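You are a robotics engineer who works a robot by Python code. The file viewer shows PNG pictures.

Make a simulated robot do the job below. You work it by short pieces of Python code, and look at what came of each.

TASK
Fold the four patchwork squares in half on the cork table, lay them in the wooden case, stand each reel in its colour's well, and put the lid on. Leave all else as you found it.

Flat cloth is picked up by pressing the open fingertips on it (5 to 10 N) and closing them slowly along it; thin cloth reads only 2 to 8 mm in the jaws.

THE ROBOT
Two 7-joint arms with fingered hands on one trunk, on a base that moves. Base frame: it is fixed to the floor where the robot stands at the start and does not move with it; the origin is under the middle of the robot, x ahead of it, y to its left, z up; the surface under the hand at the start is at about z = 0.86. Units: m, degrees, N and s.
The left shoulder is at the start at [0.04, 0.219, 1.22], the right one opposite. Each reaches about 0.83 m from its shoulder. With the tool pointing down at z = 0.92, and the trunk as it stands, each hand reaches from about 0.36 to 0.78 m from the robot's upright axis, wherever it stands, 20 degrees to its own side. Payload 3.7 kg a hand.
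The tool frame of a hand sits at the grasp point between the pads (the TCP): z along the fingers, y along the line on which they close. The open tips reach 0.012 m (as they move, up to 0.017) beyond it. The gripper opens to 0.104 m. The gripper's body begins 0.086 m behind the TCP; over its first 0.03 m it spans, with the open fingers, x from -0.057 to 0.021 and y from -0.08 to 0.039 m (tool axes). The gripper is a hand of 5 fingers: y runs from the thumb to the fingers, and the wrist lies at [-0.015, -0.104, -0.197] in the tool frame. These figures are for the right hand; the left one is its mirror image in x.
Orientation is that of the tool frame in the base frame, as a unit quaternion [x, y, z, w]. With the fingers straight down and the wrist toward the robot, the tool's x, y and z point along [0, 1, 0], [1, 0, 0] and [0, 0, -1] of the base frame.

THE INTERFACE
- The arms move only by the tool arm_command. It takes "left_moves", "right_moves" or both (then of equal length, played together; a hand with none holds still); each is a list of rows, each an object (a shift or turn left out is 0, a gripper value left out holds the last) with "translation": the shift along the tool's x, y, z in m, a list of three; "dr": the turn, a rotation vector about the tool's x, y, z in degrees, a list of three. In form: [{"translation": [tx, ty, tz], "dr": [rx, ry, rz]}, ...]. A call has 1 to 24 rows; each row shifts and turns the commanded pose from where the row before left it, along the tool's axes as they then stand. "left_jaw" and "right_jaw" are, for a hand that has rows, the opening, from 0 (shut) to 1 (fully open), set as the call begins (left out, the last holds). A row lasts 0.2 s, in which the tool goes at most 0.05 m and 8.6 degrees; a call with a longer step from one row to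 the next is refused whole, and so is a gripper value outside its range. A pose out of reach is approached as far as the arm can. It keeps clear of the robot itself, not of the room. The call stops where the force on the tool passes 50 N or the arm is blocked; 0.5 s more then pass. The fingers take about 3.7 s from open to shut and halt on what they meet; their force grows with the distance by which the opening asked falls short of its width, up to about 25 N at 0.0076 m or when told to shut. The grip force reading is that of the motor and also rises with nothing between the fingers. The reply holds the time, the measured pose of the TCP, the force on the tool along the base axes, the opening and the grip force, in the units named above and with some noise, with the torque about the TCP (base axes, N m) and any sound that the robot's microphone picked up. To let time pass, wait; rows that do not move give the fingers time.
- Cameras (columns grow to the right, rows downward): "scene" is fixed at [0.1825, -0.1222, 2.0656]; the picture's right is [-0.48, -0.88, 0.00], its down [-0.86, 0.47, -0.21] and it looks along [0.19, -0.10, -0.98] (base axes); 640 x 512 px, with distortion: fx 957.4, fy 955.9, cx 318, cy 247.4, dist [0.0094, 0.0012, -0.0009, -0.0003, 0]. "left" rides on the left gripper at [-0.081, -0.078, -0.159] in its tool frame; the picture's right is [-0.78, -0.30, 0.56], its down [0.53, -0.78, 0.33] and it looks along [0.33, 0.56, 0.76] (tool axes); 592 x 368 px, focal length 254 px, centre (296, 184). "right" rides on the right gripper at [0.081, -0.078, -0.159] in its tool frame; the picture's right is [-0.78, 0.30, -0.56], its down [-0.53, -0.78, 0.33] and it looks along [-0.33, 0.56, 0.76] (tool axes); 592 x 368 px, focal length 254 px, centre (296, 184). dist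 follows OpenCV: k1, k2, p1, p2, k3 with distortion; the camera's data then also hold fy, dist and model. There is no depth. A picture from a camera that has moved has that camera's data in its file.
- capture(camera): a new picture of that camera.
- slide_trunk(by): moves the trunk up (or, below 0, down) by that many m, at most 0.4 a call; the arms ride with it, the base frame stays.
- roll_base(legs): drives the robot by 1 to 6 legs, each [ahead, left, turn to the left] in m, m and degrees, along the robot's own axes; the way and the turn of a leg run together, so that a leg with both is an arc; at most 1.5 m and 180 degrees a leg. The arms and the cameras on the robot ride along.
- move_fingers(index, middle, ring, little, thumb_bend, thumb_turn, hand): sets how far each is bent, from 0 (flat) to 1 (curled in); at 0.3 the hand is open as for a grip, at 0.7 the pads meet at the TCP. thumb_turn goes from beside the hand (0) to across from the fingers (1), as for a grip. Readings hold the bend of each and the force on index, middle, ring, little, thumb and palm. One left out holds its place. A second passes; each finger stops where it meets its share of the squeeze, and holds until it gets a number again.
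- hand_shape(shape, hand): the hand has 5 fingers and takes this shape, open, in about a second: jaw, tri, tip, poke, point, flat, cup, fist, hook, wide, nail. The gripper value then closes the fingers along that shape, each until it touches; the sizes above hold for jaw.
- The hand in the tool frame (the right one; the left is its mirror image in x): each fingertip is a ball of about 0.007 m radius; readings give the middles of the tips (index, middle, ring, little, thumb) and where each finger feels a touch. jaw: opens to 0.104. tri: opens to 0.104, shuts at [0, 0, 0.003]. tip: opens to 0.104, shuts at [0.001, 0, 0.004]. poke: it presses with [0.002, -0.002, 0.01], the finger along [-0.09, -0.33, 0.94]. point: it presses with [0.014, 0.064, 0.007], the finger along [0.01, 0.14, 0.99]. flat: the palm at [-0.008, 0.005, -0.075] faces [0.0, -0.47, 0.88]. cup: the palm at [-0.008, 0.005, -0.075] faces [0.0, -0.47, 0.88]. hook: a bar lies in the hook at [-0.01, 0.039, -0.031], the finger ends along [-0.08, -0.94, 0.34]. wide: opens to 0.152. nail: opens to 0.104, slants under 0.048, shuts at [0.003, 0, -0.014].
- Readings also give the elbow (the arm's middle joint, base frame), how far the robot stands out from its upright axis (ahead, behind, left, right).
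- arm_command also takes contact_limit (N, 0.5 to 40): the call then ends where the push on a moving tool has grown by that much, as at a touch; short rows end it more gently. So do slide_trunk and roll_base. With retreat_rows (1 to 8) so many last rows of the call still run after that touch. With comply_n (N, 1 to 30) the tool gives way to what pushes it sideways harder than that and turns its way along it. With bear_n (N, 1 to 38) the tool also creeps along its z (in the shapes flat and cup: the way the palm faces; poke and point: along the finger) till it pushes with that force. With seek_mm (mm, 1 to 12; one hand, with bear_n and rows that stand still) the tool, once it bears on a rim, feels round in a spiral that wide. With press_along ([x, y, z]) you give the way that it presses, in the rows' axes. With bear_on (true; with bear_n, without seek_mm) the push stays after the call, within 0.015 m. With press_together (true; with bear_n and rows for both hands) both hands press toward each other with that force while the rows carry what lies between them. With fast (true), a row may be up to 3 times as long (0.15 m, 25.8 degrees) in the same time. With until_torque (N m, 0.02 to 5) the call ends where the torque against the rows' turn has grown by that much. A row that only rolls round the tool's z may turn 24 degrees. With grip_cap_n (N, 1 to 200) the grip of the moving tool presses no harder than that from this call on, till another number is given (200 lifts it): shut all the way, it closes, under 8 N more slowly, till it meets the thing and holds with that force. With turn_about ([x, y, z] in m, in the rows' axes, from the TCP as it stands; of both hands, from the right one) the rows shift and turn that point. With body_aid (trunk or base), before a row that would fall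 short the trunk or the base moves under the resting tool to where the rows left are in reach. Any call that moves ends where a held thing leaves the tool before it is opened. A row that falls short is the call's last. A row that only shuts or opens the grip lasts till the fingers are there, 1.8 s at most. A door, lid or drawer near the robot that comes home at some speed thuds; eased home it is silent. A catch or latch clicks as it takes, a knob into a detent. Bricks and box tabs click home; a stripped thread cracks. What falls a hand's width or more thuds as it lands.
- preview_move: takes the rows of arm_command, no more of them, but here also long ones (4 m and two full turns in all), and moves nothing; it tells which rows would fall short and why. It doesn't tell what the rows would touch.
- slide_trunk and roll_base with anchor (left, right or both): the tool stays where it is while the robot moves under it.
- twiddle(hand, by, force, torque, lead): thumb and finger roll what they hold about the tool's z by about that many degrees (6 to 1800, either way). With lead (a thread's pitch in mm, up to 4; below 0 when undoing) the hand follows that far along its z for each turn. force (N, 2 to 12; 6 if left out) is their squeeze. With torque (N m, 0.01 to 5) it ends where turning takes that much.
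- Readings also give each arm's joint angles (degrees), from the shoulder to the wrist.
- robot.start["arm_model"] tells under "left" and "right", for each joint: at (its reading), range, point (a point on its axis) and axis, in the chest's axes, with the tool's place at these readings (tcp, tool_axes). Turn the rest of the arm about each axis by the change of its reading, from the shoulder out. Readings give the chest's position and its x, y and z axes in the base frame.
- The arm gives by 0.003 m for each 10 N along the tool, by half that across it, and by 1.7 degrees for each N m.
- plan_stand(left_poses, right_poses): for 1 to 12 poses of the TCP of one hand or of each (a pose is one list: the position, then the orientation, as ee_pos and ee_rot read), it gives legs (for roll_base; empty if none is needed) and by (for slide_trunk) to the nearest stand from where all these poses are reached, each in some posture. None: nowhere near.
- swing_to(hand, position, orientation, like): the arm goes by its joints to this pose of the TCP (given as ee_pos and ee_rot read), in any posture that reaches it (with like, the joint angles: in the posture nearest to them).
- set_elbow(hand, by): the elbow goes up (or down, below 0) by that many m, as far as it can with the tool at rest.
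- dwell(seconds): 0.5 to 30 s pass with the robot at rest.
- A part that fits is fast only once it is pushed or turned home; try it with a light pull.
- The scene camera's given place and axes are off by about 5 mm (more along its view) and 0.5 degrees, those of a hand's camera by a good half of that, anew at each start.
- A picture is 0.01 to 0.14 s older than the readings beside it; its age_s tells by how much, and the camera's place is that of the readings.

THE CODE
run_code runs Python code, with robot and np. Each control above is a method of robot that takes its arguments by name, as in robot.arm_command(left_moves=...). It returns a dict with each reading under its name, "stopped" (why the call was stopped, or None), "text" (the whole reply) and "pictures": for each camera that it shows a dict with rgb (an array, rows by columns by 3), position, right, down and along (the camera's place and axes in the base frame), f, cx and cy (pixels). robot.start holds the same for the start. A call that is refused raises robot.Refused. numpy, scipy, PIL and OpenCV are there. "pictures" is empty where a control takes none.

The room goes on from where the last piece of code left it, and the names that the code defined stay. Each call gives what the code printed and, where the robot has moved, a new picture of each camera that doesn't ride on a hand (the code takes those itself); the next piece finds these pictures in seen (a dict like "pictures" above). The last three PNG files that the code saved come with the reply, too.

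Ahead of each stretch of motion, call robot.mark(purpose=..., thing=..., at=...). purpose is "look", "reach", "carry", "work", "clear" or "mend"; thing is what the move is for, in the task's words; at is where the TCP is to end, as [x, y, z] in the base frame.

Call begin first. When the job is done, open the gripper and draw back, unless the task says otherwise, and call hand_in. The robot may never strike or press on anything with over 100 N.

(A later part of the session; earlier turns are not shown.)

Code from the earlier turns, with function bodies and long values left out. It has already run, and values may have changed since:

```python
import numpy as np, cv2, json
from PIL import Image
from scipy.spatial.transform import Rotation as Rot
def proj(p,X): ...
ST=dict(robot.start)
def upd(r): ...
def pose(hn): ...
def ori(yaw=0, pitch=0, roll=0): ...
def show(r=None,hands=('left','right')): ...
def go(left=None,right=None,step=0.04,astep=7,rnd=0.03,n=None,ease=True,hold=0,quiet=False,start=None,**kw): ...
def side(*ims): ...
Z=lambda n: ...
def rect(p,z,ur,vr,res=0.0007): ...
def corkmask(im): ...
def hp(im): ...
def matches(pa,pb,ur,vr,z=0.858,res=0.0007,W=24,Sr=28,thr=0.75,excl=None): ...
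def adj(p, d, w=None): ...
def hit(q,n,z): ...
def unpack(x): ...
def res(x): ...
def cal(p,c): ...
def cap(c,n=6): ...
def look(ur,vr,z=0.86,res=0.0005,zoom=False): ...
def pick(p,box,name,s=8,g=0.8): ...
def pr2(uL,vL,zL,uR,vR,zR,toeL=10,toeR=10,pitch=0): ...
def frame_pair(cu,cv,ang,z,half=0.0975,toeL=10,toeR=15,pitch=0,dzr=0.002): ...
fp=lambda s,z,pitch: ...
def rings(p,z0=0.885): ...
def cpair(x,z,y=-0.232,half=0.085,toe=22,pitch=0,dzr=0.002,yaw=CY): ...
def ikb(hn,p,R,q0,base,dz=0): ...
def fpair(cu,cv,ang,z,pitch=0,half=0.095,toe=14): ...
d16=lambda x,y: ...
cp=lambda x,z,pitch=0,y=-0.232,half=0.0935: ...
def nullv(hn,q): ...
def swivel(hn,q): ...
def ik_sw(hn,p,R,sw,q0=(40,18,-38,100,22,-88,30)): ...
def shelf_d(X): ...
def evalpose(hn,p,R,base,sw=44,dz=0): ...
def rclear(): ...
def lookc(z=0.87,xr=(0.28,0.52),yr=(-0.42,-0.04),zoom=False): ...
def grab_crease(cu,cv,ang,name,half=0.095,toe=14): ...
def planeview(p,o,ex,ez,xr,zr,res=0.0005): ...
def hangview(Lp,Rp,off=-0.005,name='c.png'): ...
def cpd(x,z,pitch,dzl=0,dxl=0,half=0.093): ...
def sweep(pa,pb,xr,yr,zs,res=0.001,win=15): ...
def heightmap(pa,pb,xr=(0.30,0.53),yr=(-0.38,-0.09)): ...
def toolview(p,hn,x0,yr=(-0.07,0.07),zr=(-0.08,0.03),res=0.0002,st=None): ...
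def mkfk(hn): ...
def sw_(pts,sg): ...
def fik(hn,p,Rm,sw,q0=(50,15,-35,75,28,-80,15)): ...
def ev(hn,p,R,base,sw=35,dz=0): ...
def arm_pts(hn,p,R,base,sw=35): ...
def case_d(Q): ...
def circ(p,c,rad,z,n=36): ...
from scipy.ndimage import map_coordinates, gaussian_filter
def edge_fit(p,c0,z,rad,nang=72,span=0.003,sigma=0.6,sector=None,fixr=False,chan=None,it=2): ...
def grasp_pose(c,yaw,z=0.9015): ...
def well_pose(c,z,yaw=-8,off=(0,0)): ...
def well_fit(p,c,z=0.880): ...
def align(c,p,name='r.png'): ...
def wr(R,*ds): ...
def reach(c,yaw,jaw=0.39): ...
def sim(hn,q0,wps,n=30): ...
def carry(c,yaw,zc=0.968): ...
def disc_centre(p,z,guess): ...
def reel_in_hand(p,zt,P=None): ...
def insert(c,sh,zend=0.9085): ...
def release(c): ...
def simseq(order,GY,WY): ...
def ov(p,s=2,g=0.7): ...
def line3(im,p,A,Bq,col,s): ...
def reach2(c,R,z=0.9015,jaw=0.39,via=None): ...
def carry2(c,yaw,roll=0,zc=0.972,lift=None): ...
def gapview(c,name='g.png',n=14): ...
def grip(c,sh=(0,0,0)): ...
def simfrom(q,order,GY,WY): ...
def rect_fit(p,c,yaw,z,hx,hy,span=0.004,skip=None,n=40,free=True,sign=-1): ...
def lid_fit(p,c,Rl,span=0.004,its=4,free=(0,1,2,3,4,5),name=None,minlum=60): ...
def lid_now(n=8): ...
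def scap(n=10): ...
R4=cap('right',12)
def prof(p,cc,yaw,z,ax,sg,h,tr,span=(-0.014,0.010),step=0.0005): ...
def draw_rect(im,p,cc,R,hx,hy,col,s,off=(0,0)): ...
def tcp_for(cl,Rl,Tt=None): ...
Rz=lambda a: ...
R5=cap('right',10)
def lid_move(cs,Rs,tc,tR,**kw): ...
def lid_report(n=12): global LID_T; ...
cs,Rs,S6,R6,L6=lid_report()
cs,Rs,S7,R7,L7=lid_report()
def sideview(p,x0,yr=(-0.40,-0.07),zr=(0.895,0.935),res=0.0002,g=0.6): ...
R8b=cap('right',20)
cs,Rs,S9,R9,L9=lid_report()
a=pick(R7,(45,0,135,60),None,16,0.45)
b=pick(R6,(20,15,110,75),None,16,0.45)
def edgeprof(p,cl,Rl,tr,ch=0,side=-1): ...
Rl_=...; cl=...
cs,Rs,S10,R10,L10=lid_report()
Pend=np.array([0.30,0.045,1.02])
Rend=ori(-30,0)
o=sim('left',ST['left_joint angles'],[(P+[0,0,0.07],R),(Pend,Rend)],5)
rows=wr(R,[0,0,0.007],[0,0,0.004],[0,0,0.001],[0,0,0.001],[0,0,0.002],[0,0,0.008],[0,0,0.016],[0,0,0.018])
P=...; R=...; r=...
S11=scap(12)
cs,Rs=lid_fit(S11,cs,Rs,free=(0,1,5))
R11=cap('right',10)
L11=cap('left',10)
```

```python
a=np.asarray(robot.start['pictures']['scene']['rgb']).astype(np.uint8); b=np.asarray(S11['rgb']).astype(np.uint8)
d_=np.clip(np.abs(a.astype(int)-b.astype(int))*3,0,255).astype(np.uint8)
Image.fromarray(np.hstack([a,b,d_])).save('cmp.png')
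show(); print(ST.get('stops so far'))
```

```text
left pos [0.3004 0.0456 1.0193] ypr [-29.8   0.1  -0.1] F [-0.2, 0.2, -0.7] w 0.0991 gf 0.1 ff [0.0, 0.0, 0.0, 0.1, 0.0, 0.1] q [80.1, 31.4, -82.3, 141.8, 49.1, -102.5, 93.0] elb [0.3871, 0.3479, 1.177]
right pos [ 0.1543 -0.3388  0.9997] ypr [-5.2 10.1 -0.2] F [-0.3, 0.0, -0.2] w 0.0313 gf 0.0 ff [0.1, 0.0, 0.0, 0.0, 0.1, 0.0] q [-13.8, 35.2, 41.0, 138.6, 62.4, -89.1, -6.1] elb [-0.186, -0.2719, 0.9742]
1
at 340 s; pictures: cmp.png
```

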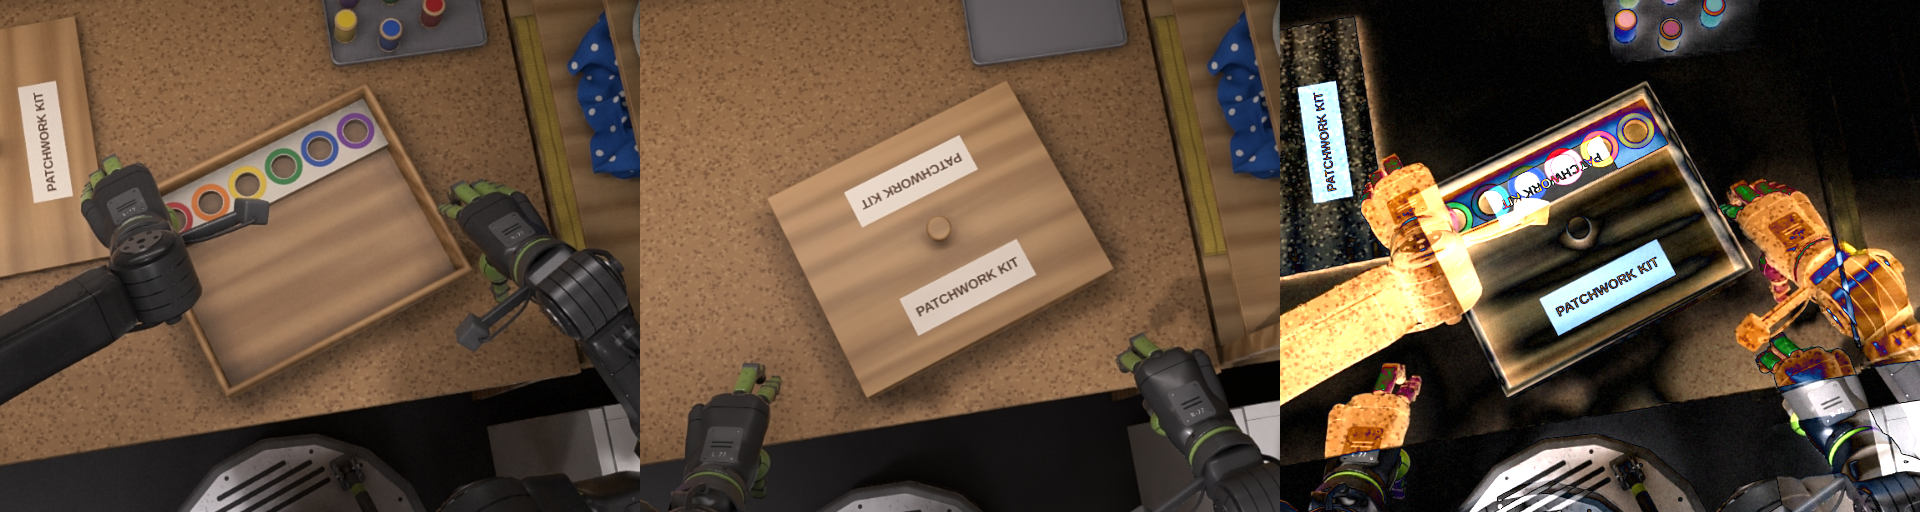

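Request:
hand_in()

```text
Handed in.
```

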